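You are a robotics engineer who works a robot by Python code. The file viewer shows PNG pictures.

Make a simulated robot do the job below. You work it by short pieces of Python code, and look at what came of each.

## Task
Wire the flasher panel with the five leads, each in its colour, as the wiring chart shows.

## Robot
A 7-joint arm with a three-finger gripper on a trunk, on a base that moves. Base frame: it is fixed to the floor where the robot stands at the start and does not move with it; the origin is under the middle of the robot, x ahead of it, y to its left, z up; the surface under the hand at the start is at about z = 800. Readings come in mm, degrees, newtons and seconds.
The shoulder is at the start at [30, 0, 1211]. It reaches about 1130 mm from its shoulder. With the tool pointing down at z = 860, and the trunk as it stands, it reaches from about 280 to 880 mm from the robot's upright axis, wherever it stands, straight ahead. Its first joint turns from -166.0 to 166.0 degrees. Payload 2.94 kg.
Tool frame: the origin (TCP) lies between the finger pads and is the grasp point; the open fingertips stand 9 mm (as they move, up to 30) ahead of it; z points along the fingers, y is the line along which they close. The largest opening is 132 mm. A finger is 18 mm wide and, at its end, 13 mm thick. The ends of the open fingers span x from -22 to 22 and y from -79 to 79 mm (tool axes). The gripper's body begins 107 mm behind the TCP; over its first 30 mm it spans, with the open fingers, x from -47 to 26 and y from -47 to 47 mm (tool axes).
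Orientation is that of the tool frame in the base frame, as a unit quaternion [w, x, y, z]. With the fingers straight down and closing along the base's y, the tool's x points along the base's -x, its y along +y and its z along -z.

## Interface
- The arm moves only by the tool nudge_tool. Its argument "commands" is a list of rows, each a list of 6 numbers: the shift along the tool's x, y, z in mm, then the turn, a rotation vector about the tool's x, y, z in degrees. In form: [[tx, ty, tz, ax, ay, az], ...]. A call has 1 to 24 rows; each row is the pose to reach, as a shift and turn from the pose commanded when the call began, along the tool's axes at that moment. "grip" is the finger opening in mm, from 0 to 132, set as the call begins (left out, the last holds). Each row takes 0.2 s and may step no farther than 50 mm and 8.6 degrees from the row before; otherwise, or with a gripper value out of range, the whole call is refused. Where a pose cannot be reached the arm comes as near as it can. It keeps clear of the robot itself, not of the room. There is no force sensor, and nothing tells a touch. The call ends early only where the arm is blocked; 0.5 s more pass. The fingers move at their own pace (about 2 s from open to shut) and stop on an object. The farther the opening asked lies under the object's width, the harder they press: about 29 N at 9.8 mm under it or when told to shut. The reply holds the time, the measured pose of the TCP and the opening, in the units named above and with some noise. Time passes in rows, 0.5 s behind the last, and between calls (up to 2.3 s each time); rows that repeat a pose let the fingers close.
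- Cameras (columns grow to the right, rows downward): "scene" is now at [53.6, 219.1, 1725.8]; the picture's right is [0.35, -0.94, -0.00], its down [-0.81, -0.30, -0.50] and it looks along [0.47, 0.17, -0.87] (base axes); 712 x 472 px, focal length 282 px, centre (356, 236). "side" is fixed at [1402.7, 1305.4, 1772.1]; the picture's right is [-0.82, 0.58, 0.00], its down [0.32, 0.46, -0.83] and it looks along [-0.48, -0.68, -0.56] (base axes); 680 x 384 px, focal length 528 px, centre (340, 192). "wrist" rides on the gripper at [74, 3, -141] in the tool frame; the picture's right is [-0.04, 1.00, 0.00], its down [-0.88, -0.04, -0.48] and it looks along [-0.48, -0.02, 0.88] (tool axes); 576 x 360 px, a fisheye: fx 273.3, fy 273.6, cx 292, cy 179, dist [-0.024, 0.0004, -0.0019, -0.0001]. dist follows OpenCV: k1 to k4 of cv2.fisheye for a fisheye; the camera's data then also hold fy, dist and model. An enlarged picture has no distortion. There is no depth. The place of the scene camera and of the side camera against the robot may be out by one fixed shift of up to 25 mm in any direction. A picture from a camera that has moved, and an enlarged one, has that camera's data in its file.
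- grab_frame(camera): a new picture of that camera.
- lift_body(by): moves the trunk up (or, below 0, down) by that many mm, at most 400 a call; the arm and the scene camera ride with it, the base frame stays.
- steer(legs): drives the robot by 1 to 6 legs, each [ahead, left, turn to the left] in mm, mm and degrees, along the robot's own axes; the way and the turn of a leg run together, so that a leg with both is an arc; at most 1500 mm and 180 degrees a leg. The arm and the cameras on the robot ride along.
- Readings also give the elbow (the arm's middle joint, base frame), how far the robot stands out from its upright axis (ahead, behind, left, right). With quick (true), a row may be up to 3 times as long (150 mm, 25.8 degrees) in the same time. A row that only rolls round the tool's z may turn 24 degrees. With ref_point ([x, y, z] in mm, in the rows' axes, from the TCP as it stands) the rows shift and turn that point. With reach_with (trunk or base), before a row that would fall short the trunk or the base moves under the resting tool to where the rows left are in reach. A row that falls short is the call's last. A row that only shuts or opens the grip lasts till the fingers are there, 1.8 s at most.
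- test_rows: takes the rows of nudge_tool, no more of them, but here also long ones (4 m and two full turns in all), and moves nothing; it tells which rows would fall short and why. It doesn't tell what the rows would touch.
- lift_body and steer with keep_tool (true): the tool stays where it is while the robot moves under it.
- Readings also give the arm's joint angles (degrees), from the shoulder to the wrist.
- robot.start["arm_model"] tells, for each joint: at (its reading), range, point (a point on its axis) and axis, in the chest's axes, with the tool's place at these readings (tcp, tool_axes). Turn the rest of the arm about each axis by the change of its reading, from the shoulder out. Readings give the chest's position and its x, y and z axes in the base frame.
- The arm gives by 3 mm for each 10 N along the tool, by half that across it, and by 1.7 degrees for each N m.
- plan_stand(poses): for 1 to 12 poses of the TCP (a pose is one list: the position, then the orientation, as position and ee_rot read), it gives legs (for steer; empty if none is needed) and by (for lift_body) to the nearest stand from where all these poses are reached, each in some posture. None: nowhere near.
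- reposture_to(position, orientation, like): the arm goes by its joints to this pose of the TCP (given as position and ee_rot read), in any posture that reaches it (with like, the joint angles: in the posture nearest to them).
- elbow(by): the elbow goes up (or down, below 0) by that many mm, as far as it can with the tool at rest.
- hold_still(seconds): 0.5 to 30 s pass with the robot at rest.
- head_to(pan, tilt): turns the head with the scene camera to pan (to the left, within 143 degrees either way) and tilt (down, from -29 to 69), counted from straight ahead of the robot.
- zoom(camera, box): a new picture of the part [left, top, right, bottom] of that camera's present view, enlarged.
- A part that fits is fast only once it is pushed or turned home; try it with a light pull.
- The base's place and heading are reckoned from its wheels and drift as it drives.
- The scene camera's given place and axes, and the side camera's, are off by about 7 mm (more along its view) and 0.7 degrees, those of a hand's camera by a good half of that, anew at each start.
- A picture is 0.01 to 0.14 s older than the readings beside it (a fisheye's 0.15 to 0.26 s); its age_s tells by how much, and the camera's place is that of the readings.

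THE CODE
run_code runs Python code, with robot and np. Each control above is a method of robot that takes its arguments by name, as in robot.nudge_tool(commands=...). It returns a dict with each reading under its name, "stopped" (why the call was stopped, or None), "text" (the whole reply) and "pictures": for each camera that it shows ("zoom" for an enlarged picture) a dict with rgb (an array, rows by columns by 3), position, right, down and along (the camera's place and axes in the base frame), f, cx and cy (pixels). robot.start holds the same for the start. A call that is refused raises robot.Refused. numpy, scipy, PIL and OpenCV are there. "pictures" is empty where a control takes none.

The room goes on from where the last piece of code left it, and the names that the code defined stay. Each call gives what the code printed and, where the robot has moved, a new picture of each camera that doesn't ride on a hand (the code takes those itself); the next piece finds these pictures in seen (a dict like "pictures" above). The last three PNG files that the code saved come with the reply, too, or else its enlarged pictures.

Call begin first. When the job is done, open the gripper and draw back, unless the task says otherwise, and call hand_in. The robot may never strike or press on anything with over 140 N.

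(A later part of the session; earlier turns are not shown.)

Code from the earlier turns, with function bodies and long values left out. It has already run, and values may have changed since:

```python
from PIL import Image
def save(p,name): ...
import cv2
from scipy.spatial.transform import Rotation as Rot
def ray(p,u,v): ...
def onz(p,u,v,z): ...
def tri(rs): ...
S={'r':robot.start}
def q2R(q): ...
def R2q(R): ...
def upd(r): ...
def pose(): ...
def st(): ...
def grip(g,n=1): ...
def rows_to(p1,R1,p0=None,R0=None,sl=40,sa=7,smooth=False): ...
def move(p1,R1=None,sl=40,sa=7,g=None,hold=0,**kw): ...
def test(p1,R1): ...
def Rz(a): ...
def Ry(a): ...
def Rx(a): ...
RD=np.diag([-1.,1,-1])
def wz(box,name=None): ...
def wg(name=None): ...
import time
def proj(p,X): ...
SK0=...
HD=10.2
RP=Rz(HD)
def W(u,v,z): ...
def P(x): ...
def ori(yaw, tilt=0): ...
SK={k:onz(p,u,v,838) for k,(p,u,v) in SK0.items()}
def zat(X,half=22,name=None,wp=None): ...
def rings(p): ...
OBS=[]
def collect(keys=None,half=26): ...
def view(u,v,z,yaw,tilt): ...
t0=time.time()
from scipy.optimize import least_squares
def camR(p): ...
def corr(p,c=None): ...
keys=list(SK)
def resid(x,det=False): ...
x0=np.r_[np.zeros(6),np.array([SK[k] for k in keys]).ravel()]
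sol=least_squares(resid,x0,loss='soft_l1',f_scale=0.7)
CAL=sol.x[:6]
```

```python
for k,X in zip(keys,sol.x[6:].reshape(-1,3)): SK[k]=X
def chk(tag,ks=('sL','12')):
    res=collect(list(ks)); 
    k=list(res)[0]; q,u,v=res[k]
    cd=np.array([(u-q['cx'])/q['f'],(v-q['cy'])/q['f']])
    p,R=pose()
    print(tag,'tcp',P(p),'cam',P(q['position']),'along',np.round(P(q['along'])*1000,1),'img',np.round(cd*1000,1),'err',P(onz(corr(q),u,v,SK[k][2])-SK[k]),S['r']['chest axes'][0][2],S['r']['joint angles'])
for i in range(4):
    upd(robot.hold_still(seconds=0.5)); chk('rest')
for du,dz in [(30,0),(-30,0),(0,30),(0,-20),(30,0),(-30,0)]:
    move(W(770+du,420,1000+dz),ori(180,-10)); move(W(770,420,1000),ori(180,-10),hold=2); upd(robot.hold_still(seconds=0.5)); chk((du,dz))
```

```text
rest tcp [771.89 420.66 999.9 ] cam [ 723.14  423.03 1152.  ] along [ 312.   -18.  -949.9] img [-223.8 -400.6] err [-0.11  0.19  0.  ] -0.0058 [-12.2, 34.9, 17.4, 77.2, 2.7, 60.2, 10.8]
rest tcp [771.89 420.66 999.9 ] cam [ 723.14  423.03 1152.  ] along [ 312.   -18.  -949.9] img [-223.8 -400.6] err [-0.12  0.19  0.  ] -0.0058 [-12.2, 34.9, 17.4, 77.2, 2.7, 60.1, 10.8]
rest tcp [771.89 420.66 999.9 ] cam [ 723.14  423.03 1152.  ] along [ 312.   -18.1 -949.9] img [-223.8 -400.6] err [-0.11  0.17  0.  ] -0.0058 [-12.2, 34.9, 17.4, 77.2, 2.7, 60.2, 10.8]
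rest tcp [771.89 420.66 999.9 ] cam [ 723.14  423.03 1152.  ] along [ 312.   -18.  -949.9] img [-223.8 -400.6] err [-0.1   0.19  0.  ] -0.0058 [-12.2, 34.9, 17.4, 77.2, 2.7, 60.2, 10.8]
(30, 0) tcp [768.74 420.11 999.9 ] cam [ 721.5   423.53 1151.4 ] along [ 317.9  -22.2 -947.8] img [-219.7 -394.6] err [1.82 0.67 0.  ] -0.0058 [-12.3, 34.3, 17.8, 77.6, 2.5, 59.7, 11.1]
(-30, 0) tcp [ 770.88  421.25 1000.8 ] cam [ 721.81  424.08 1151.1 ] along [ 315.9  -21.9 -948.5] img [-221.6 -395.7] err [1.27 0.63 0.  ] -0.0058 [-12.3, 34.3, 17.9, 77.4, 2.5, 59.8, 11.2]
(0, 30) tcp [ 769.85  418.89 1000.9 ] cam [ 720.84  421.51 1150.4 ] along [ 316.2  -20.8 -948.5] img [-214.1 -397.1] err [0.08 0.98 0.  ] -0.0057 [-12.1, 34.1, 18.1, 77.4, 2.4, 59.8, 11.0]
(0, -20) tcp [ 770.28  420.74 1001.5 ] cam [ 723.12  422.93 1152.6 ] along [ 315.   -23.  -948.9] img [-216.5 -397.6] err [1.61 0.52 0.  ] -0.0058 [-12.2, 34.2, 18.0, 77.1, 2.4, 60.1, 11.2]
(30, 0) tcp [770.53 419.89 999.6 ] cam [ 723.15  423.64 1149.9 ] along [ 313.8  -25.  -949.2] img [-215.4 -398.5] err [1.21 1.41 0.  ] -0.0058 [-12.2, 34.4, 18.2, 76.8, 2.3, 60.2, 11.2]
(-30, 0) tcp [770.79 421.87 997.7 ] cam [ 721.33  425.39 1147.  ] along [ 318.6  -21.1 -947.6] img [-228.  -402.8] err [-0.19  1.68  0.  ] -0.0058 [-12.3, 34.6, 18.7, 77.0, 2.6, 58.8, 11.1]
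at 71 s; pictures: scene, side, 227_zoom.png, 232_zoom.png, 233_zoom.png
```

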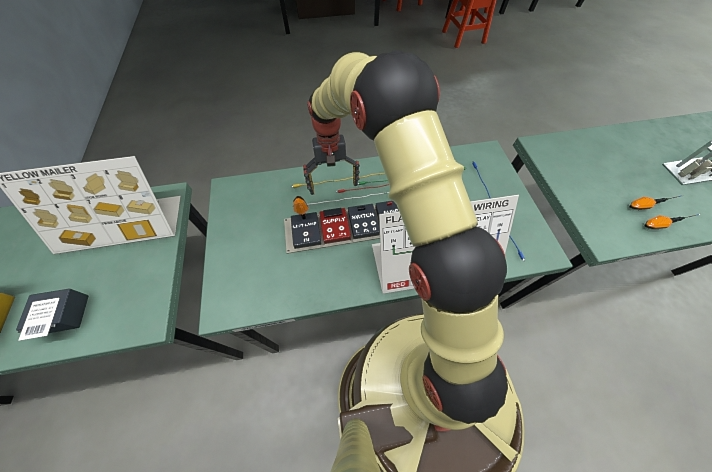

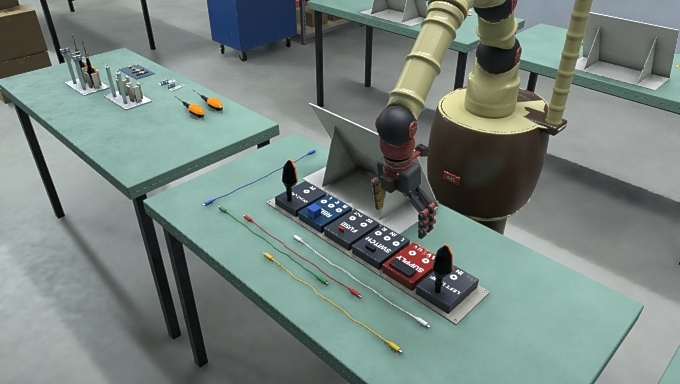

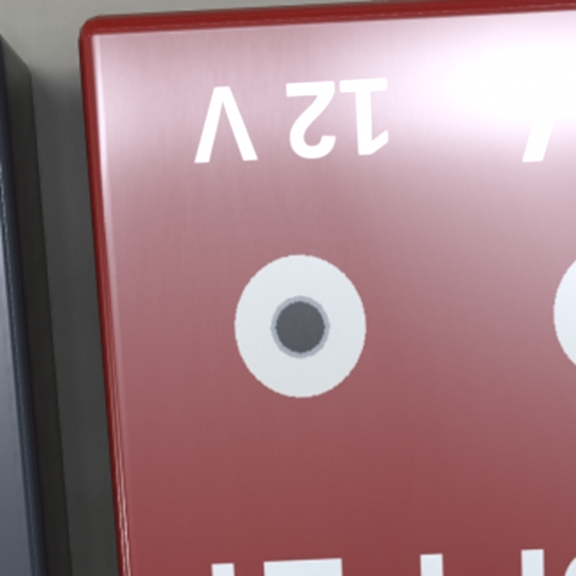

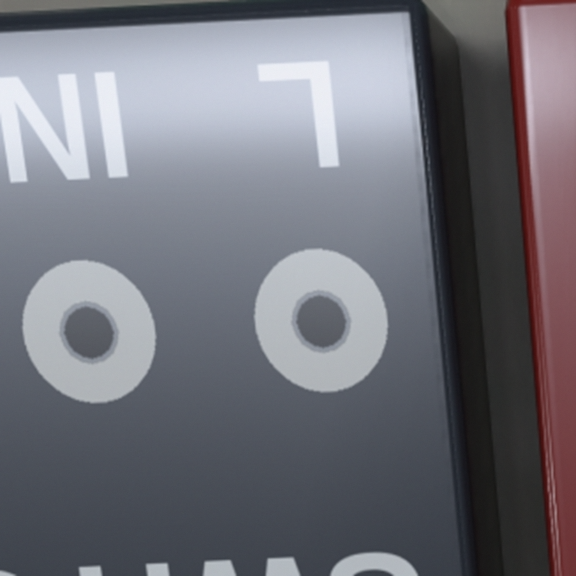

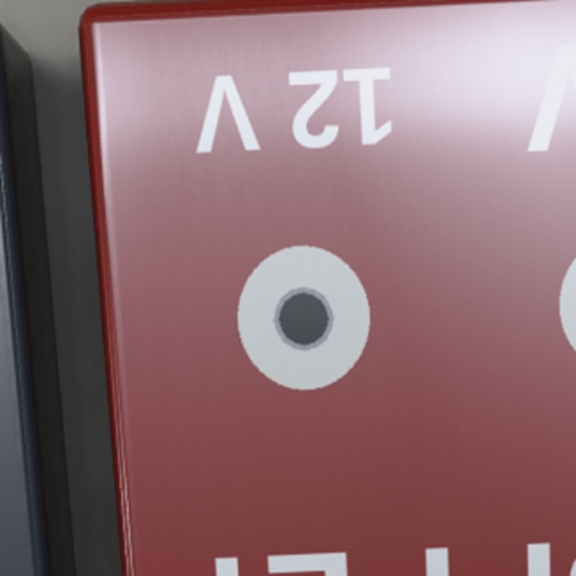

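```python
HD=10.97; RP=Rz(HD)
SV=dict(RL=-330,rL=-252,rE=-220,rB=-188,fO=-132,fI=-88,sR=-32,sI=0,sL=32); SV.update({'12':88,'6':132,'LL':220})
pp=np.array([P(SK[k])-[0,SV[k],0] for k in keys]); print(pp.mean(0),pp.std(0))
C={'p':pose()[0],'R':pose()[1]}
def sync(gain=1.0):
    p,R=pose(); C['p']=C['p']+gain*(p-C['p']); C['R']=C['R']@Rot.from_rotvec(gain*Rot.from_matrix(C['R'].T@R).as_rotvec()).as_matrix()
def path(poses,g=None,**kw):
    # poses: list of (p,R) in base frame, one per row
    r=None
    for i in range(0,len(poses),24):
        ch=poses[i:i+24]
        rows=[list(map(float,np.r_[C['R'].T@(p-C['p']),Rot.from_matrix(C['R'].T@R).as_rotvec(degrees=True)])) for p,R in ch]
        a=dict(commands=rows,**kw)
        if g is not None and i==0: a['grip']=g
        r=upd(robot.nudge_tool(**a))
        if r['stopped'] or 'short' in r['text']:
            print('STOPPED',r['text']); sync(); raise RuntimeError('move stopped')
        C['p'],C['R']=np.array(ch[-1][0],float),ch[-1][1]
    return r
def interp(p0,R0,p1,R1,sl,sa):
    rv=Rot.from_matrix(R0.T@R1).as_rotvec(); d=np.array(p1,float)-p0
    n=int(max(1,np.ceil(np.linalg.norm(d)/sl-1e-6),np.ceil(np.degrees(np.linalg.norm(rv))/sa-1e-6)))
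    return [(p0+d*i/n,R0@Rot.from_rotvec(rv*i/n).as_matrix()) for i in range(1,n+1)]
def move(p1,R1=None,sl=30,sa=7,g=None,hold=1,gain=0.0,**kw):
    R1=C['R'] if R1 is None else R1
    ps=interp(C['p'],C['R'],p1,R1,sl,sa); ps+= [ps[-1]]*hold
    r=path(ps,g=g,**kw)
    p,R=pose(); e=p-C['p']; ea=Rot.from_matrix(R@C['R'].T).as_rotvec(degrees=True)
    if np.linalg.norm(e)>3 or np.linalg.norm(ea)>1: print('pose err',P(e),P(ea))
    if gain: sync(gain)
    return r
def err():
    p,R=pose(); return P(p-C['p']),P(Rot.from_matrix(R@C['R'].T).as_rotvec(degrees=True))
def rel(du=0,dv=0,dz=0,**kw): return move(C['p']+W(du,dv,dz),**kw)
def grip(g,n=1): return upd(robot.nudge_tool(commands=[[0]*6]*n,grip=g))
def wait(s=0.5): return upd(robot.hold_still(seconds=s))
# camera pose in the tool frame
Ts=[];Rs=[]
for (p,R),res in OBS:
    q=list(res.values())[0][0]; Ts.append(R.T@(q['position']-p)); Rs.append(R.T@camR(q))
print(np.mean(Ts,0),np.std(Ts,0)); RC0=Rot.from_matrix(np.array(Rs)).mean().as_matrix(); TC0=np.mean(Ts,0); print(RC0)
def tcam(p):
    q=dict(p); q['position']=TC0; q['right'],q['down'],q['along']=RC0.T; return corr(q)
print(tcam({})['position'])
move(W(860,300,1000),ori(180,0),g=20,gain=0.3); print(err()); wait(1.0); st()
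F20=wz([240,100,340,200],'a.png')
grip(10); wait(0.5); st(); F10=wz([240,100,340,200],'b.png')
r=robot.zoom(camera='side',box=[310,130,420,230]); FS=r['pictures']['zoom']; save(FS,'c.png')
```

```text
[703.77 314.97 835.44] [0.08 0.18 0.45]
[  73.95    2.98 -139.88] [1.11 0.75 0.77]
[[-0.04 -0.88 -0.48]
 [ 1.   -0.04 -0.02]
 [-0.   -0.48  0.88]]
[  77.68    4.02 -142.87]
(array([ 0.98,  0.62, -0.14]), array([-0.15,  0.1 ,  0.04]))
t 73.3 p [788.9, 459.0, 999.5] q [-0.001, -0.096, 0.995, -0.002] open 20.5 J [-3.0, 37.7, 17.7, 71.5, -0.1, 53.0, 2.4] elb [435.5, 373.2, 1489.6] base [71.6, 289.2, 10.4] stop None
t 74.5 p [788.9, 458.8, 999.3] q [-0.002, -0.096, 0.995, -0.002] open 9.1 J [-3.0, 37.7, 17.7, 71.4, -0.2, 53.1, 2.5] elb [434.8, 373.0, 1486.2] base [71.6, 289.3, 10.4] stop None
at 75 s; pictures: scene, side, a.png, b.png, c.png
```

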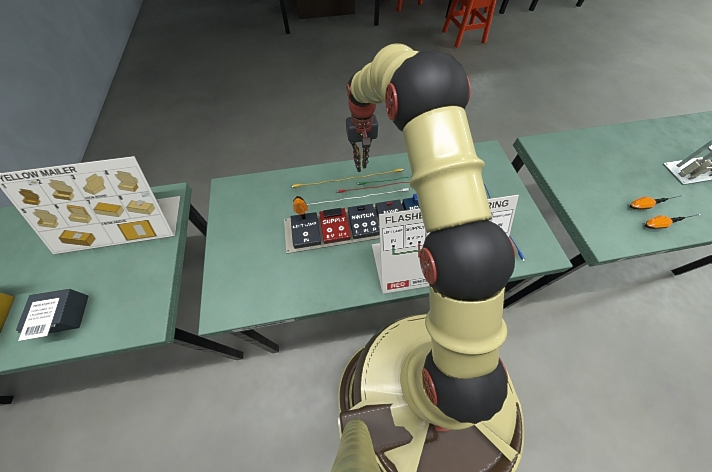

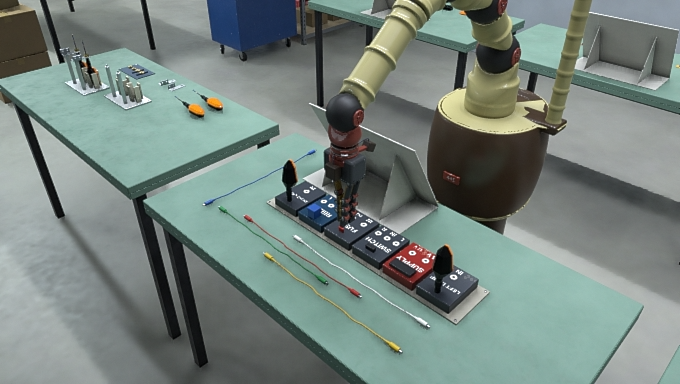

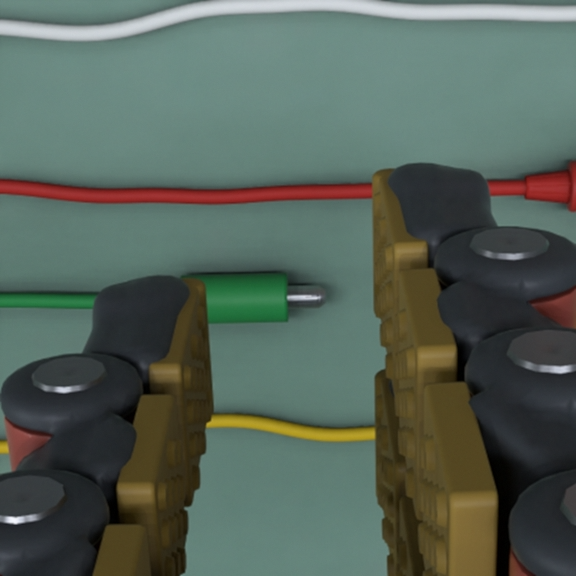

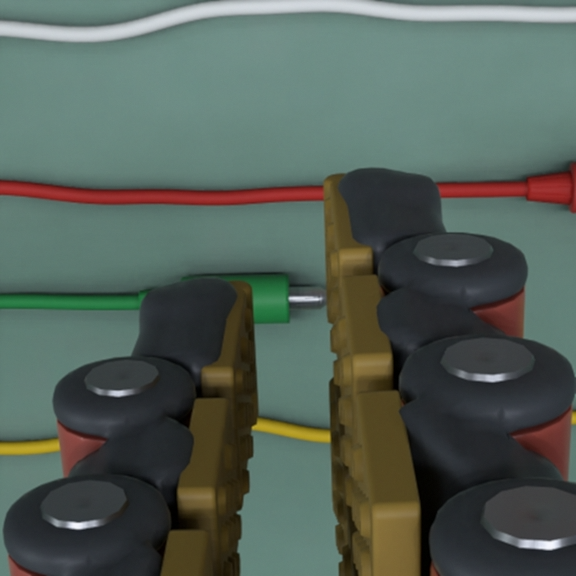

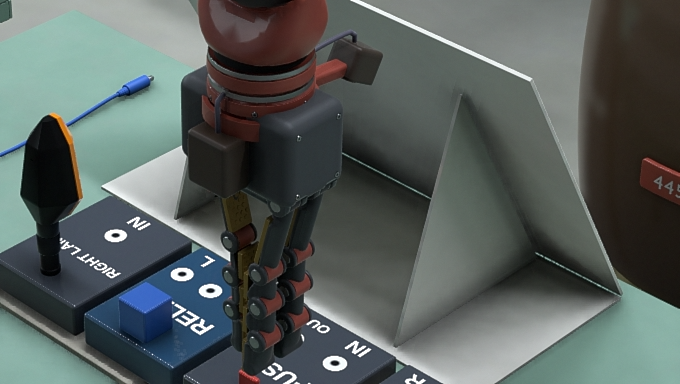

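```python
def onx(p,u,v,x):
    o,d=ray(p,u,v); return o+d*(x-o[0])/d[0]
def ony(p,u,v,y):
    o,d=ray(p,u,v); return o+d*(y-o[1])/d[1]
t=tcam(F20); print(onx(t,203,280,9),onx(t,374,171,22),onx(t,212,405,-9),onx(t,376,372,-4))
t=tcam(F10); print(onx(t,250,283,9),onx(t,326,175,22))
t=tcam(F20)
for z in (20,24,28,30): print(z,onz(t,203,280,z),onz(t,374,171,z),onz(t,212,405,z),onz(t,376,372,z))
c=corr(F20)
for n,uv in dict(pin=(327,295),bf=(287,296),top=(260,273),bot=(260,321)).items(): print(n,P(onz(c,*uv,806)))
print({k:(v if k!='rgb' else 0) for k,v in FS.items()})
print(proj(FS,[pose()[0]+[0,0,-d] for d in (0,10,20,30)]), proj(FS,[SK[k] for k in ('RL','rL','rE','fI')]))
```

```text
[  9.   -10.25  28.24] [22.   10.61 28.41] [ -9.   -10.32  30.25] [-4.   10.67 28.29]
[ 9.   -4.49 26.86] [22.    4.97 27.45]
20 [12.31 -9.57 20.  ] [24.74 10.28 20.  ] [-3.87 -9.47 20.  ] [-0.05 10.35 20.  ]
24 [10.7 -9.9 24. ] [23.44 10.44 24.  ] [-5.87 -9.8  24.  ] [-1.95 10.51 24.  ]
28 [  9.1  -10.23  28.  ] [22.13 10.59 28.  ] [ -7.87 -10.13  28.  ] [-3.86 10.66 28.  ]
30 [  8.29 -10.4   30.  ] [21.48 10.67 30.  ] [ -8.88 -10.3   30.  ] [-4.82 10.74 30.  ]
pin [923.34 305.96 806.  ]
bf [923.33 296.35 806.  ]
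top [917.26 290.11 806.  ]
bot [929.66 289.59 806.  ]
{'position': array([1402.7, 1305.4, 1772.1]), 'right': array([-0.82,  0.58,  0.  ]), 'down': array([ 0.32,  0.46, -0.83]), 'along': array([-0.48, -0.68, -0.56]), 'f': 2025.7, 'cx': 244.0, 'cy': 238.1, 'age_s': 0.027, 'rgb': 0}
[[265.13 315.27]
 [265.04 327.76]
 [264.95 340.15]
 [264.86 352.43]] [[117.3  234.53]
 [183.85 272.77]
 [212.19 289.08]
 [336.9  360.08]]
at 75 s; pictures: none, as the robot has not moved
```

```python
from PIL import ImageDraw
U0,V0,ZT=703.8,315.0,835.4
SK={k:W(U0,V0+SV[k],ZT-SV[k]*0.0033) for k in SV}
def ortho(ps,u0,u1,v0,v1,z,sc=1.5,name=None,grid=50):
    # top view in the panel frame: up = +u, left = +v
    H=int((u1-u0)*sc); Wd=int((v1-v0)*sc); out=np.zeros((H,Wd,3),np.uint8); best=np.full((H,Wd),-1.0)
    uu,vv=np.meshgrid(u1-(np.arange(H)+.5)/sc,v1-(np.arange(Wd)+.5)/sc,indexing='ij')
    X=np.c_[uu.ravel(),vv.ravel(),np.full(uu.size,z)]@RP.T
    for p in ps:
        uv=proj(p,X).reshape(H,Wd,2).astype(np.float32); im=np.asarray(p['rgb']).astype(np.uint8); h,w=im.shape[:2]
        q=np.minimum(np.minimum(uv[...,0],w-1-uv[...,0]),np.minimum(uv[...,1],h-1-uv[...,1]))
        q=np.where(((X-p['position'])@p['along']).reshape(H,Wd)>0,q,-1)
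        m=(q>0)&(q>best); wim=cv2.remap(im,uv[...,0],uv[...,1],cv2.INTER_LINEAR); out[m]=wim[m]; best[m]=q[m]
    I=Image.fromarray(out); D=ImageDraw.Draw(I)
    if grid:
        for u in range(int(np.ceil(u0/grid)*grid),int(u1)+1,grid):
            y=(u1-u)*sc; D.line([0,y,8,y],fill='yellow'); D.text((10,y-5),str(u),fill='yellow')
            for v in range(int(np.ceil(v0/grid)*grid),int(v1)+1,grid):
                x=(v1-v)*sc; D.line([x-2,y,x+2,y],fill='magenta'); D.line([x,y-2,x,y+2],fill='magenta')
        for v in range(int(np.ceil(v0/grid)*grid),int(v1)+1,grid):
            x=(v1-v)*sc; D.text((x-8,2),str(v),fill='yellow')
    if name: I.save(name)
    return I
def wall(boxes=None):
    boxes=boxes or [[60,0,180,130],[160,0,300,130],[280,0,420,130],[400,0,520,130],[60,110,180,230],[160,110,300,230],[280,110,420,230],[400,110,520,230]]
    out=[]
    for b in boxes:
        try: out.append(corr(wz(b)))
        except robot.Refused as e: print(e)
    return out
move(W(880,230,1120),ori(180,-12),g=132,gain=0.3); wait(1); st()
wg('b.png')
ps=wall(); ortho(ps,600,1100,-280,680,806,1.25,'a.png');
```

```text
t 77.3 p [822.9, 393.8, 1119.5] q [-0.105, -0.096, 0.99, -0.011] open 131.5 J [2.5, 47.0, 6.3, 53.9, -0.7, 84.3, -3.1] elb [463.1, 345.2, 1471.5] base [71.6, 289.2, 10.4] stop None
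at 77 s; pictures: scene, side, b.png, a.png
```

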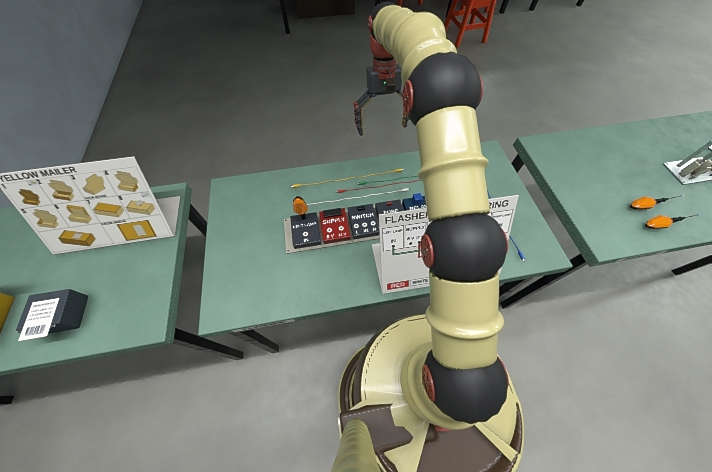

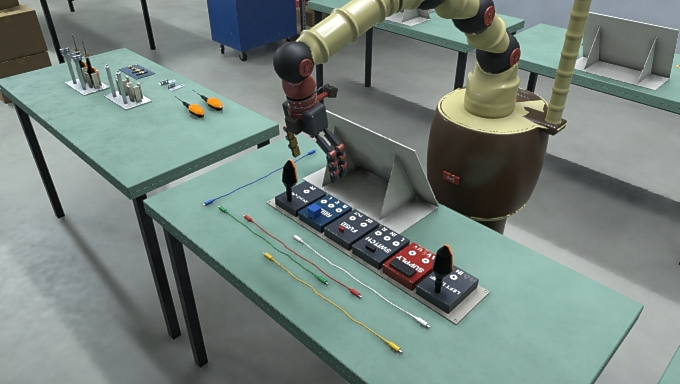

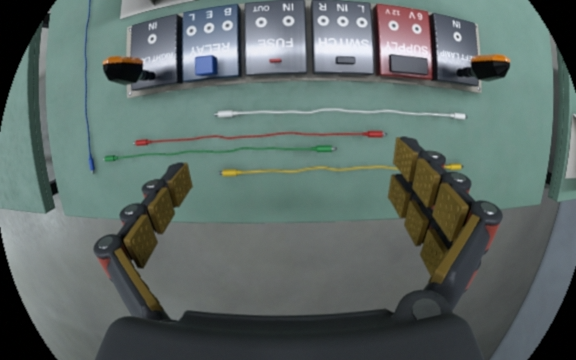

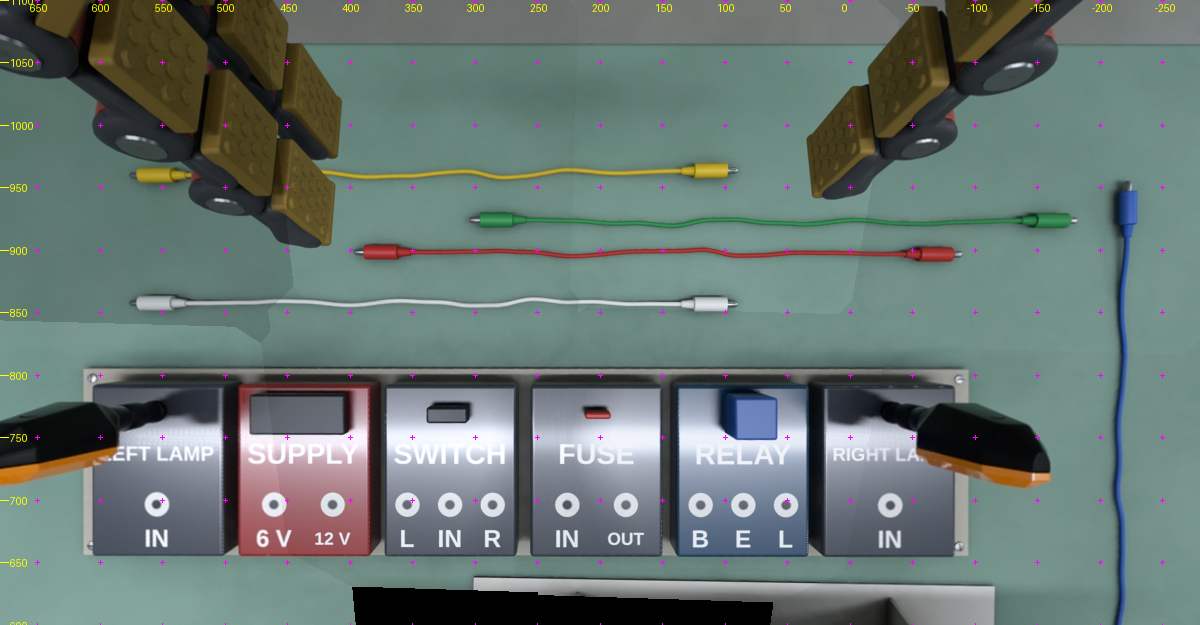

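```python
move(W(858,545,1080),ori(90,0),g=30,gain=0.3); st()
move(W(858,545,865),ori(90,0),sl=20); wait(0.5); st(); print(err())
H1=wz([240,90,340,190],'a.png'); wg('b.png')
def sz(X,half=30,name=None,cam='side'):
    p0=robot.grab_frame(camera=cam)['pictures'][cam]; uv=proj(p0,X); h,w=p0['rgb'].shape[:2]; hx=half*w/h
    b=[max(0,uv[0]-hx),max(0,uv[1]-half),min(w,uv[0]+hx),min(h,uv[1]+half)]
    p=robot.zoom(camera=cam,box=[int(round(x)) for x in b])['pictures']['zoom']
    if name: save(p,name)
    return p
sz(W(858,545,830),32,'c.png');
```

```text
t 80.5 p [738.9, 697.9, 1077.7] q [0.0, 0.634, 0.774, -0.004] open 30.0 J [-21.9, 41.8, 11.6, 60.9, -0.1, 65.7, 111.1] elb [398.7, 484.3, 1483.1] base [71.6, 289.2, 10.4] stop None
pose err [ 1.28  0.86 -2.9 ] [-0.02 -0.16 -0.26]
t 83.8 p [740.0, 699.4, 862.0] q [0.001, 0.638, 0.77, 0.001] open 30.0 J [-21.9, 54.2, 18.2, 58.4, 0.0, 48.7, 111.4] elb [445.3, 514.2, 1378.4] base [71.6, 289.2, 10.4] stop None
(array([ 1.57,  0.8 , -3.  ]), array([-0.02, -0.16, -0.26]))
at 84 s; pictures: scene, side, a.png, b.png, c.png
```

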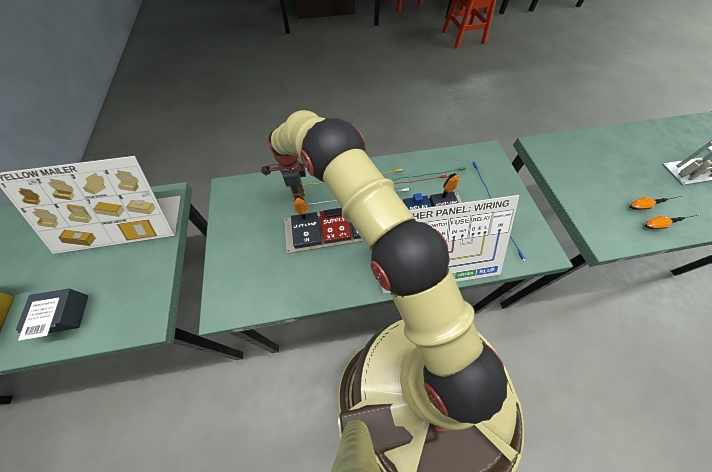

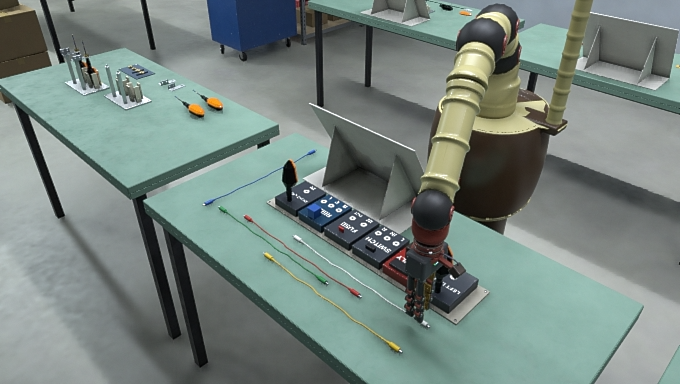

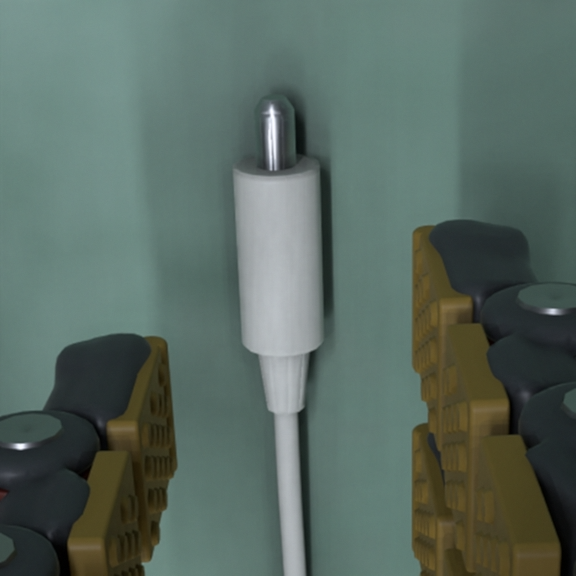

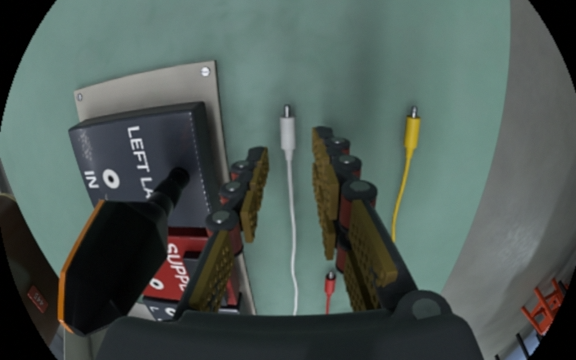

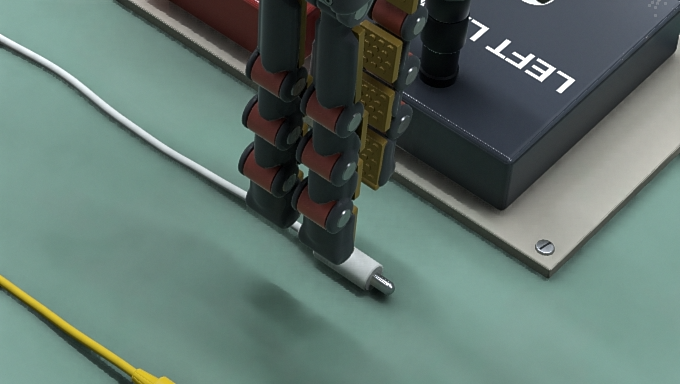

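```python
c=corr(H1)
for n,uv in dict(tip=(274,95),fl=(234,169),fr=(319,165),rl=(243,346),rr=(325,343),pl=(257,130),pr=(291,130),rel=(286,409),rel_l=(268,408),rel_r=(305,407),cl=(276,450),cr=(300,450)).items(): print(n,P(onz(c,*uv,806)))
PL=dict(rb=6.0,Lb=26.0,rp=2.4,Lp=10.0,Lr=10.0)
def ring3(c0,a,r,n=40):
    e1=np.cross(a,[0.3,0.5,0.81]); e1/=np.linalg.norm(e1); e2=np.cross(a,e1); t=np.linspace(0,2*np.pi,n)
    return c0+r*(np.outer(np.cos(t),e1)+np.outer(np.sin(t),e2))
def draw_plug(p,F,a,name=None,im=None,col=(255,0,255)):
    im=np.asarray(p['rgb']).astype(np.uint8).copy() if im is None else im
    def pl(X,closed=True): cv2.polylines(im,[np.round(X*16).astype(np.int32)],closed,col,1,cv2.LINE_AA,4)
    f=proj(p,ring3(F,a,PL['rb'])); r=proj(p,ring3(F-a*PL['Lb'],a,PL['rb']))
    pl(f); pl(r); pl(cv2.convexHull(np.r_[f,r].astype(np.float32))[:,0])
    pts=[proj(p,ring3(F,a,PL['rp']))]+[proj(p,ring3(F+a*(PL['Lp']-PL['rp']+PL['rp']*np.sin(t)),a,PL['rp']*np.cos(t))) for t in np.linspace(0,1.55,8)]
    pl(cv2.convexHull(np.concatenate(pts).astype(np.float32))[:,0])
    pl(proj(p,ring3(F-a*(PL['Lb']+PL['Lr']),a,2.7)))
    if name: Image.fromarray(im).save(name)
    return im
F=(onz(c,234,169,806)+onz(c,319,165,806))/2; Rr=(onz(c,243,346,806)+onz(c,325,343,806))/2; a=(F-Rr)/np.linalg.norm(F-Rr); print(P(F),P(a),np.linalg.norm(F-Rr))
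draw_plug(c,F,a,'a.png');
```

```text
tip [858.27 576.29 806.  ]
fl [852.41 566.54 806.  ]
fr [863.99 566.7  806.  ]
rl [852.29 540.68 806.  ]
rr [864.13 540.74 806.  ]
pl [855.79 571.73 806.  ]
pr [860.36 571.57 806.  ]
rel [858.11 530.5  806.  ]
rel_l [855.46 530.75 806.  ]
rel_r [860.92 530.72 806.  ]
cl [856.35 523.82 806.  ]
cr [859.94 523.7  806.  ]
[858.2  566.62 806.  ] [-0.  1.  0.] 25.909115578299485
at 84 s; pictures: a.png
```

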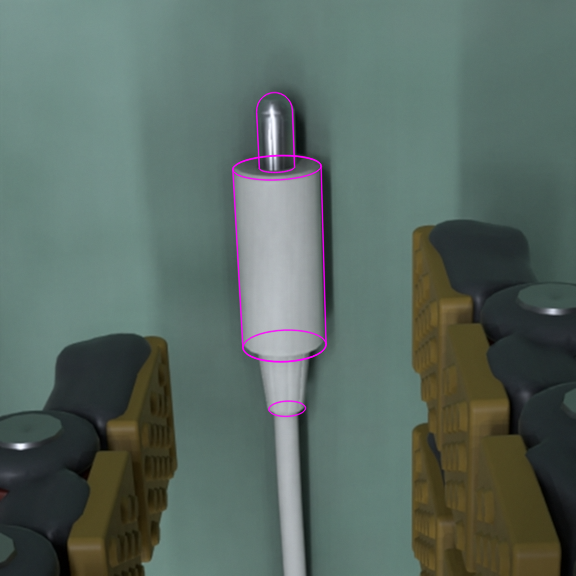

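```python
def toolpose(p):
    R=camR(p)@RC0.T; return np.array(p['position'])-R@TC0,R
pt,Rt=toolpose(H1); print(P(pt),P(pose()[0]),Rt.T@(F-pt))
tgt=F-a*24; d=tgt-pt; d[2]=0
move(C['p']+d,g=22); 
rel(dz=-28,sl=8); wait(0.5)
def shift(p0,p1,box):
    g0=cv2.cvtColor(np.asarray(p0['rgb']).astype(np.uint8),cv2.COLOR_RGB2GRAY); g1=cv2.cvtColor(np.asarray(p1['rgb']).astype(np.uint8),cv2.COLOR_RGB2GRAY)
    T=g0[box[1]:box[3],box[0]:box[2]]; m=cv2.matchTemplate(g1,T,cv2.TM_CCOEFF_NORMED); _,mx,_,(x,y)=cv2.minMaxLoc(m)
    def sp(a,b,c): return 0.5*(a-c)/(a-2*b+c)
    return x+sp(m[y,x-1],m[y,x],m[y,x+1])-box[0],y+sp(m[y-1,x],m[y,x],m[y+1,x])-box[1],mx
G0=wz([240,90,340,190],'a.png'); S0=sz(W(858,545,810),32,'b.png'); print(P(pose()[0]),P(toolpose(G0)[0]),P(C['p']))
```

```text
[859.36 544.86 863.91] [859.57 545.8  862.  ] [21.67 -1.33 57.94]
[858.87 542.17 836.9 ] [858.73 542.24 836.33] [856.84 542.76 837.  ]
at 86 s; pictures: scene, side, a.png, b.png
```

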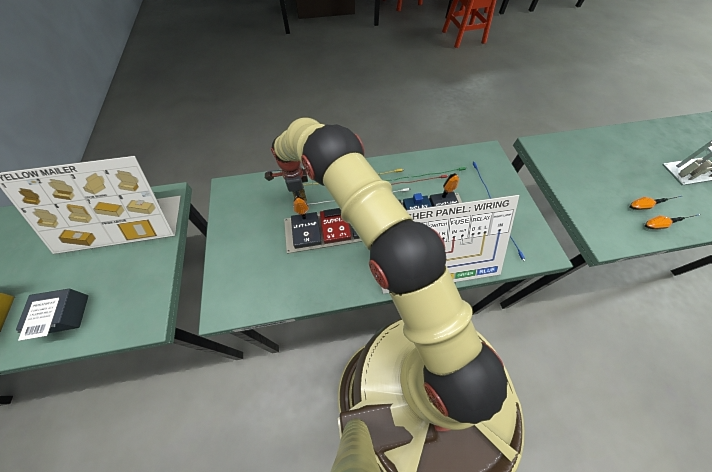

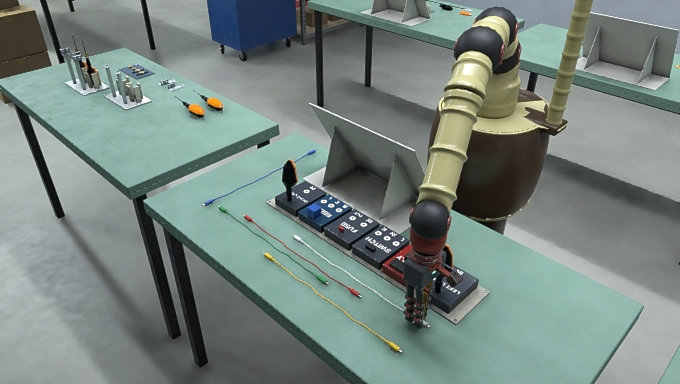

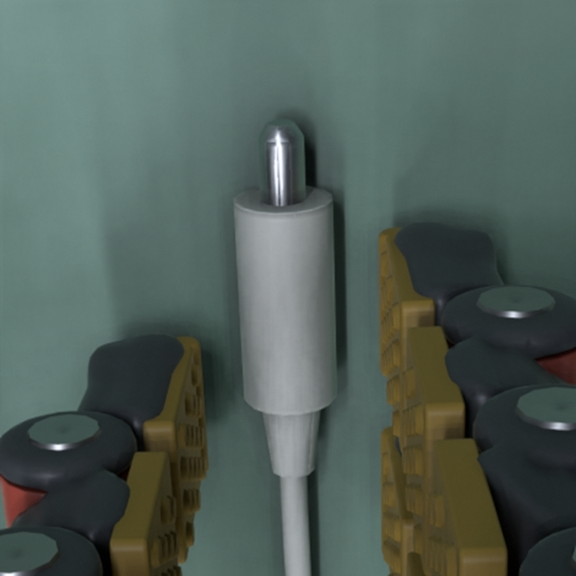

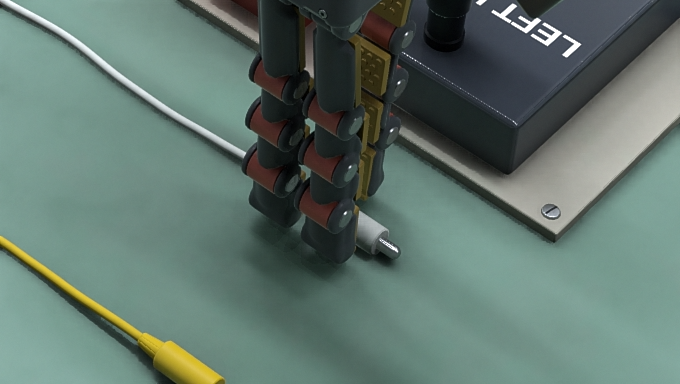

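```python
for i in range(8):
    rel(dz=-1.5); wait(0.5)
    G=wz([240,90,340,190],'a.png'); Sx=sz(W(858,545,810),32,'b.png')
    s1=shift(G0,G,(235,110,335,230)); s2=shift(S0,Sx,(295,150,360,235))
    print(round(C['p'][2],1),P(pose()[0]),P(toolpose(G)[0]),np.round(s1,2),np.round(s2,2),S['r']['opening'])
    if pose()[0][2]-C['p'][2]>1.8: break
```

```text
835.5 [857.34 542.16 836.1 ] [858.06 542.85 835.32] [-1.46  4.33  0.99] [0.02 1.98 0.99] 22.0
834.0 [857.81 542.48 833.6 ] [857.06 542.82 833.53] [-1.93  8.15  0.99] [0.12 4.19 0.95] 22.0
832.5 [857.77 541.77 832.4 ] [859.1  541.76 833.1 ] [-2.2  14.47  0.99] [-0.11  8.04  0.85] 22.0
831.0 [856.86 542.86 830.3 ] [856.7  542.77 830.85] [ 0.43 20.63  0.98] [ 0.6  10.86  0.78] 22.0
829.5 [856.86 543.37 828.7 ] [857.35 542.9  829.16] [ 0.73 25.26  0.98] [ 0.8  13.17  0.76] 22.0
828.0 [856.82 543.18 828.6 ] [857.28 542.7  829.06] [ 0.74 23.91  0.98] [ 0.24 13.14  0.76] 22.0
826.5 [856.82 543.18 828.6 ] [857.36 542.72 829.14] [ 0.61 23.98  0.98] [ 0.2  13.14  0.77] 22.0
at 94 s; pictures: scene, side, a.png, b.png
```

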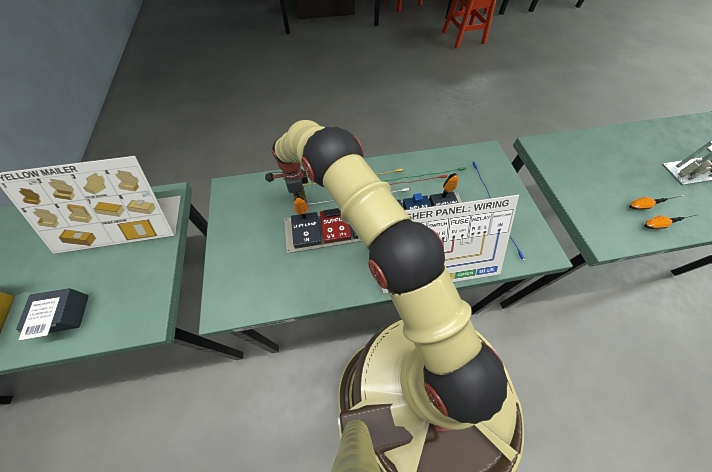

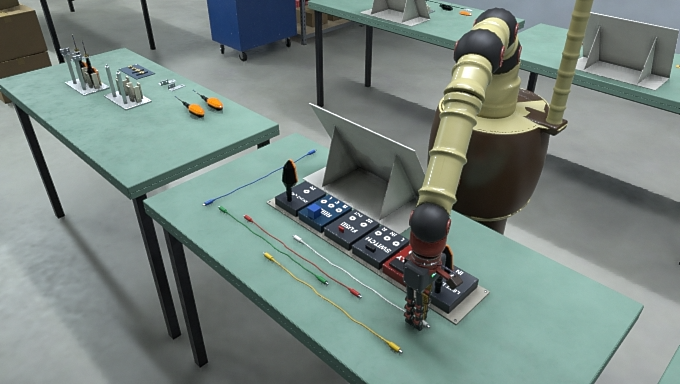

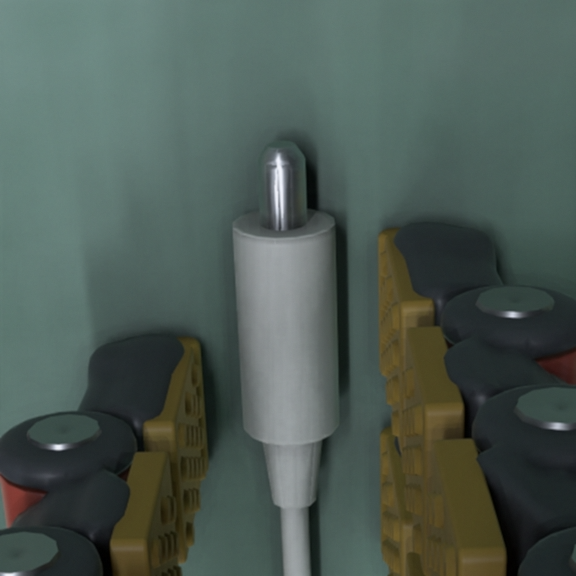

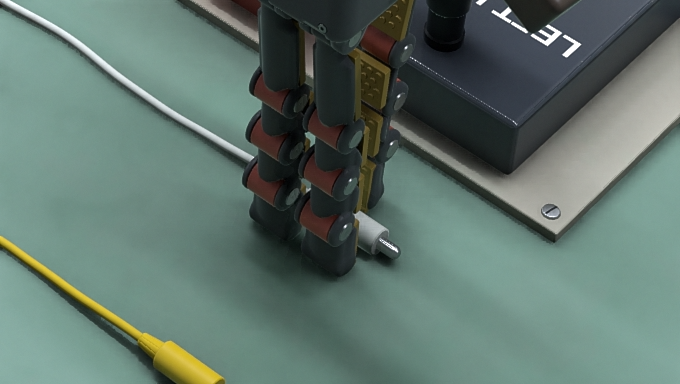

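```python
rel(dz=2.3); grip(8); wait(0.6); st(); G1=wz([240,90,340,190],'a.png')
rel(dz=40,sl=8); wait(0.5); st(); G2=wz([240,90,340,190],'b.png'); sz(pose()[0]-[0,0,25],32,'c.png');
```

```text
t 95.8 p [738.7, 695.9, 827.9] q [0.0, 0.637, 0.771, 0.0] open 11.7 J [-21.7, 56.9, 18.9, 57.1, 0.0, 46.6, 111.2] elb [446.9, 514.3, 1354.2] base [71.6, 289.3, 10.4] stop None
t 97.9 p [737.5, 695.4, 868.3] q [0.0, 0.637, 0.771, 0.0] open 11.7 J [-21.7, 53.3, 18.5, 59.0, 0.1, 48.8, 111.2] elb [442.2, 511.8, 1380.9] base [71.6, 289.2, 10.4] stop None
at 98 s; pictures: scene, side, a.png, b.png, c.png
```

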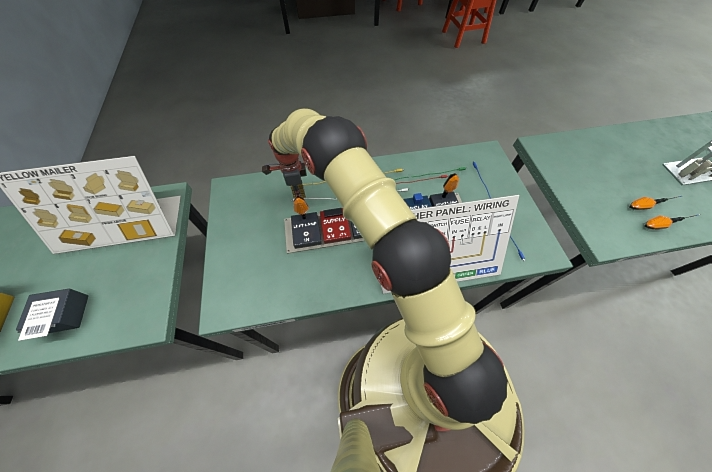

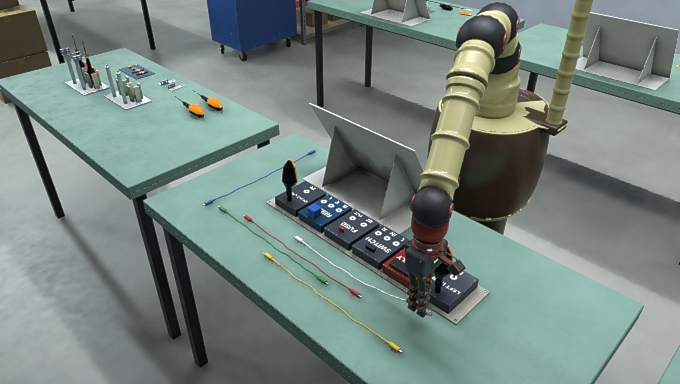

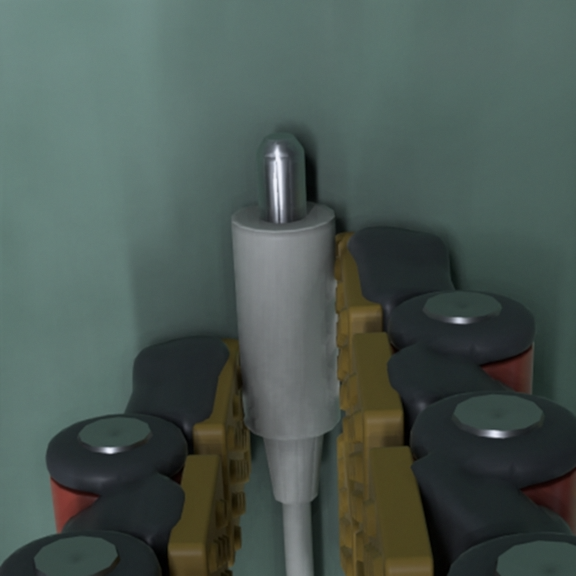

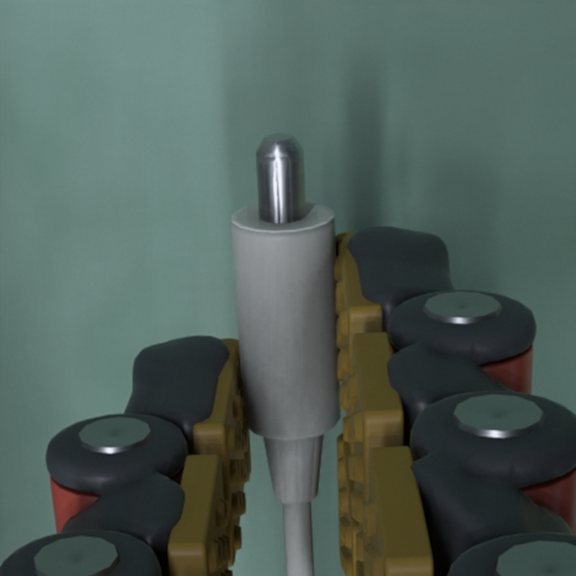

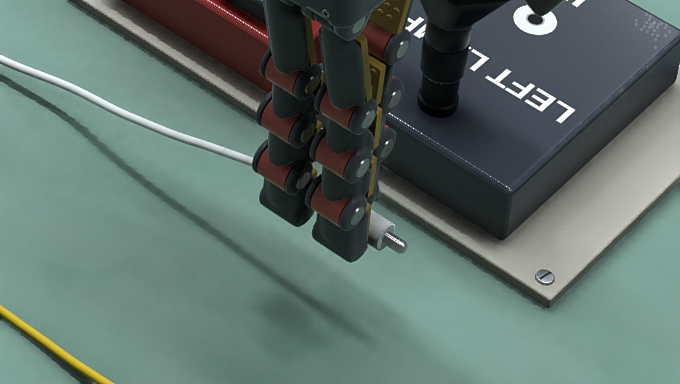

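```python
t=tcam(G2); Ft=onz(t,283,219,22); print(Ft,onz(t,292,424,22)); draw_plug(t,Ft,np.array([1.,0,0]),'c.png')
move(W(870,520,920),ori(90,0),sl=15)
move(W(870,440,930),ori(180,0),sl=15,sa=6)
move(W(840,345,890),ori(180,25),sl=15,sa=5); wait(0.5); st(); print(err())
wg('a.png'); K1=wz([220,40,360,180],'b.png')
```

```text
[25.71  0.14 22.  ] [-0.01  0.31 22.  ]
t 105.4 p [759.4, 498.4, 889.8] q [0.213, -0.093, 0.972, 0.019] open 11.7 J [-7.8, 26.5, 40.3, 82.0, -25.0, 7.1, 31.3] elb [407.9, 396.9, 1467.5] base [71.6, 289.2, 10.4] stop None
(array([ 0.37, -0.22, -0.2 ]), array([-0.15,  0.29, -0.07]))
at 105 s; pictures: scene, side, c.png, a.png, b.png
```

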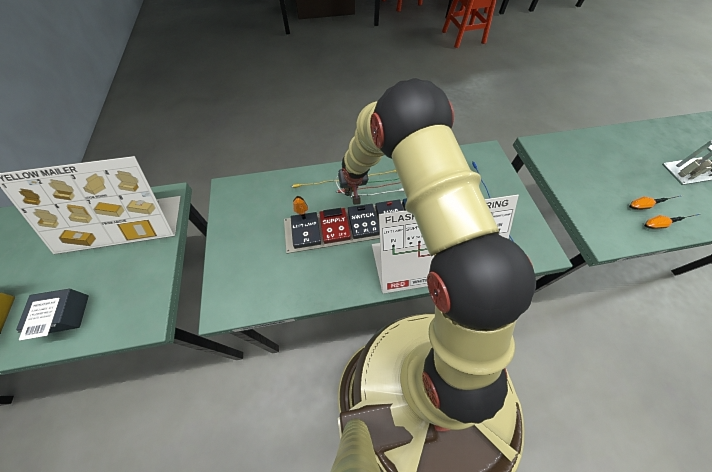

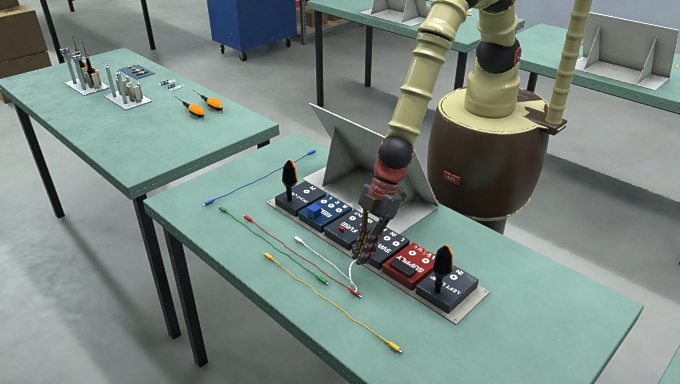

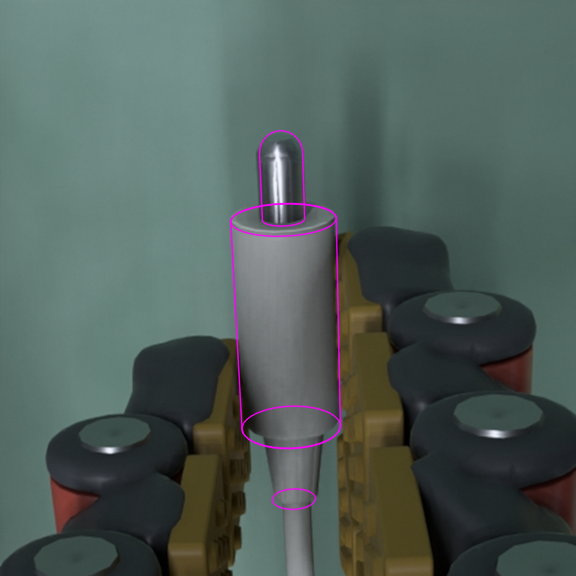

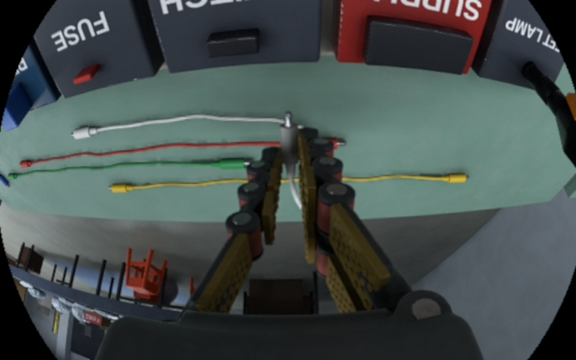

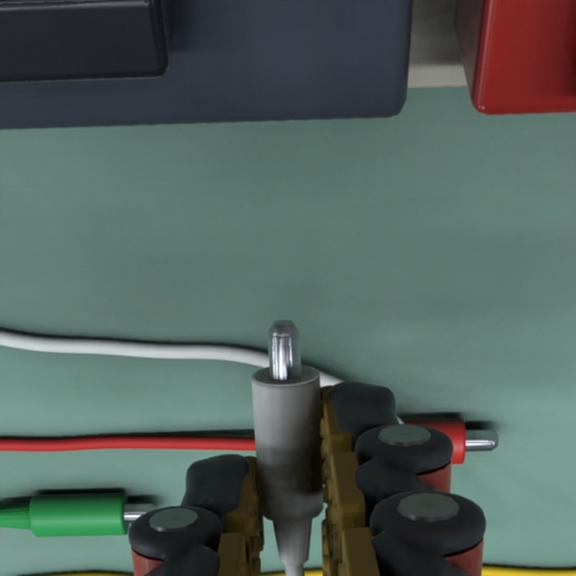

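```python
c=corr(K1)
for uv in [(20,128),(285,120),(385,117),(165,75)]: print(P(onz(c,*uv,ZT-1)))
move(W(840,345,890),ori(180,22))
r=upd(robot.lift_body(by=-90,keep_tool=True)); st(); print(err())
r=upd(robot.elbow(by=-40)); st(); print(err())
rel(dz=-5); st(); print(err())
```

```text
[794.3  303.24 834.4 ]
[794.37 345.41 834.4 ]
[794.4  361.24 834.4 ]
[786.65 327.39 834.4 ]
t 109.4 p [758.3, 497.2, 888.9] q [0.191, -0.094, 0.977, 0.017] open 11.7 J [-7.7, 23.4, 32.0, 86.8, -10.1, 15.7, 16.3] elb [383.6, 387.0, 1441.6] base [71.6, 289.2, 10.4] stop None
(array([-0.94, -1.19, -1.1 ]), array([-0.15, -0.11, -0.01]))
t 110.5 p [758.6, 497.3, 889.3] q [0.191, -0.094, 0.977, 0.017] open 11.7 J [-7.7, 20.7, 31.5, 87.0, -8.5, 18.7, 14.6] elb [371.1, 384.4, 1426.0] base [71.6, 289.2, 10.4] stop None
(array([-0.63, -1.14, -0.7 ]), array([-0.15, -0.11, -0.01]))
t 111.2 p [759.6, 499.3, 884.4] q [0.191, -0.094, 0.977, 0.016] open 11.7 J [-7.8, 21.1, 31.8, 86.9, -8.8, 18.2, 14.9] elb [370.2, 384.4, 1425.5] base [71.6, 289.3, 10.4] stop None
(array([ 0.73,  0.63, -0.6 ]), array([-0.27, -0.1 , -0.03]))
at 111 s; pictures: scene, side
```

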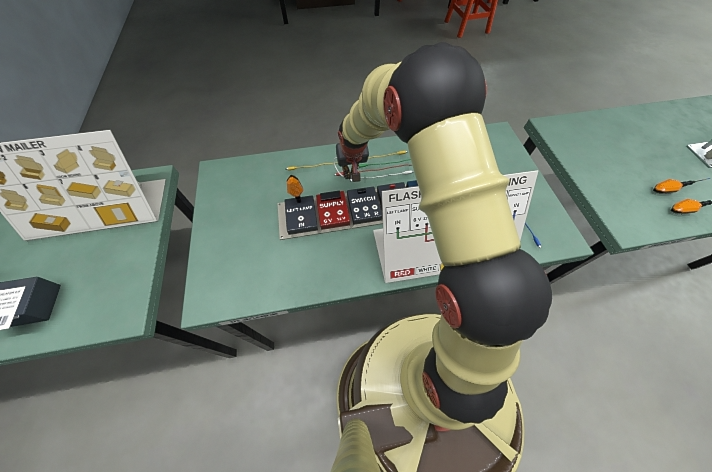

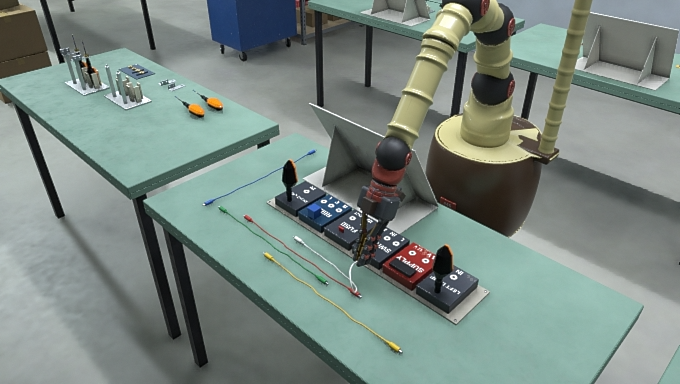

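```python
UW=794.6
PIV=np.array([6.5,0,22.0])
def hook_path(xf,tau=22,v=345,psi_end=0,d_end=5.5):
    L=xf-PIV[0]+7.4; R=ori(180,tau); p0=90-tau; out=[]
    def pp(n,h): return (W(UW+n,v,ZT+h)-R@PIV,R)
    n0=2.3+L*np.sin(np.radians(p0)); h0=L*np.cos(np.radians(p0))-14
    pre=[pp(n0+6,h0-6),pp(n0+2,h0-6),pp(n0+1,h0-3),pp(n0,h0)]
    for psi in np.arange(p0-4,psi_end-0.01,-4):
        d=np.interp(psi,[28,p0],[d_end,14]); out.append((psi,pp(2.3+L*np.sin(np.radians(psi)),L*np.cos(np.radians(psi))-d)))
    return pre,out
pre,arc=hook_path(25.7)
move(pre[0][0]+[0,0,30],pre[0][1],sl=10); move(*pre[0],sl=6); wait(0.5); print(err())
K2=wz([240,90,340,190],'a.png'); c=corr(K2); 
path(pre[1:]+[p for s,p in arc if s>=36]); wait(0.5); st(); print(err())
K3=wz([240,90,340,190],'b.png'); sz(W(800,345,840),32,'c.png');
```

```text
(array([-1.69, -1.26, -1.3 ]), array([-0.15, -0.11, -0.01]))
t 117.4 p [731.0, 492.1, 872.8] q [0.193, -0.096, 0.976, 0.017] open 12.2 J [-8.1, 18.1, 34.5, 90.7, -11.5, 14.7, 18.0] elb [358.3, 381.7, 1431.7] base [71.6, 289.2, 10.4] stop None
(array([ 0.97, -1.  ,  0.25]), array([-0.22, -0.35,  0.22]))
at 119 s; pictures: scene, side, a.png, b.png, c.png
```

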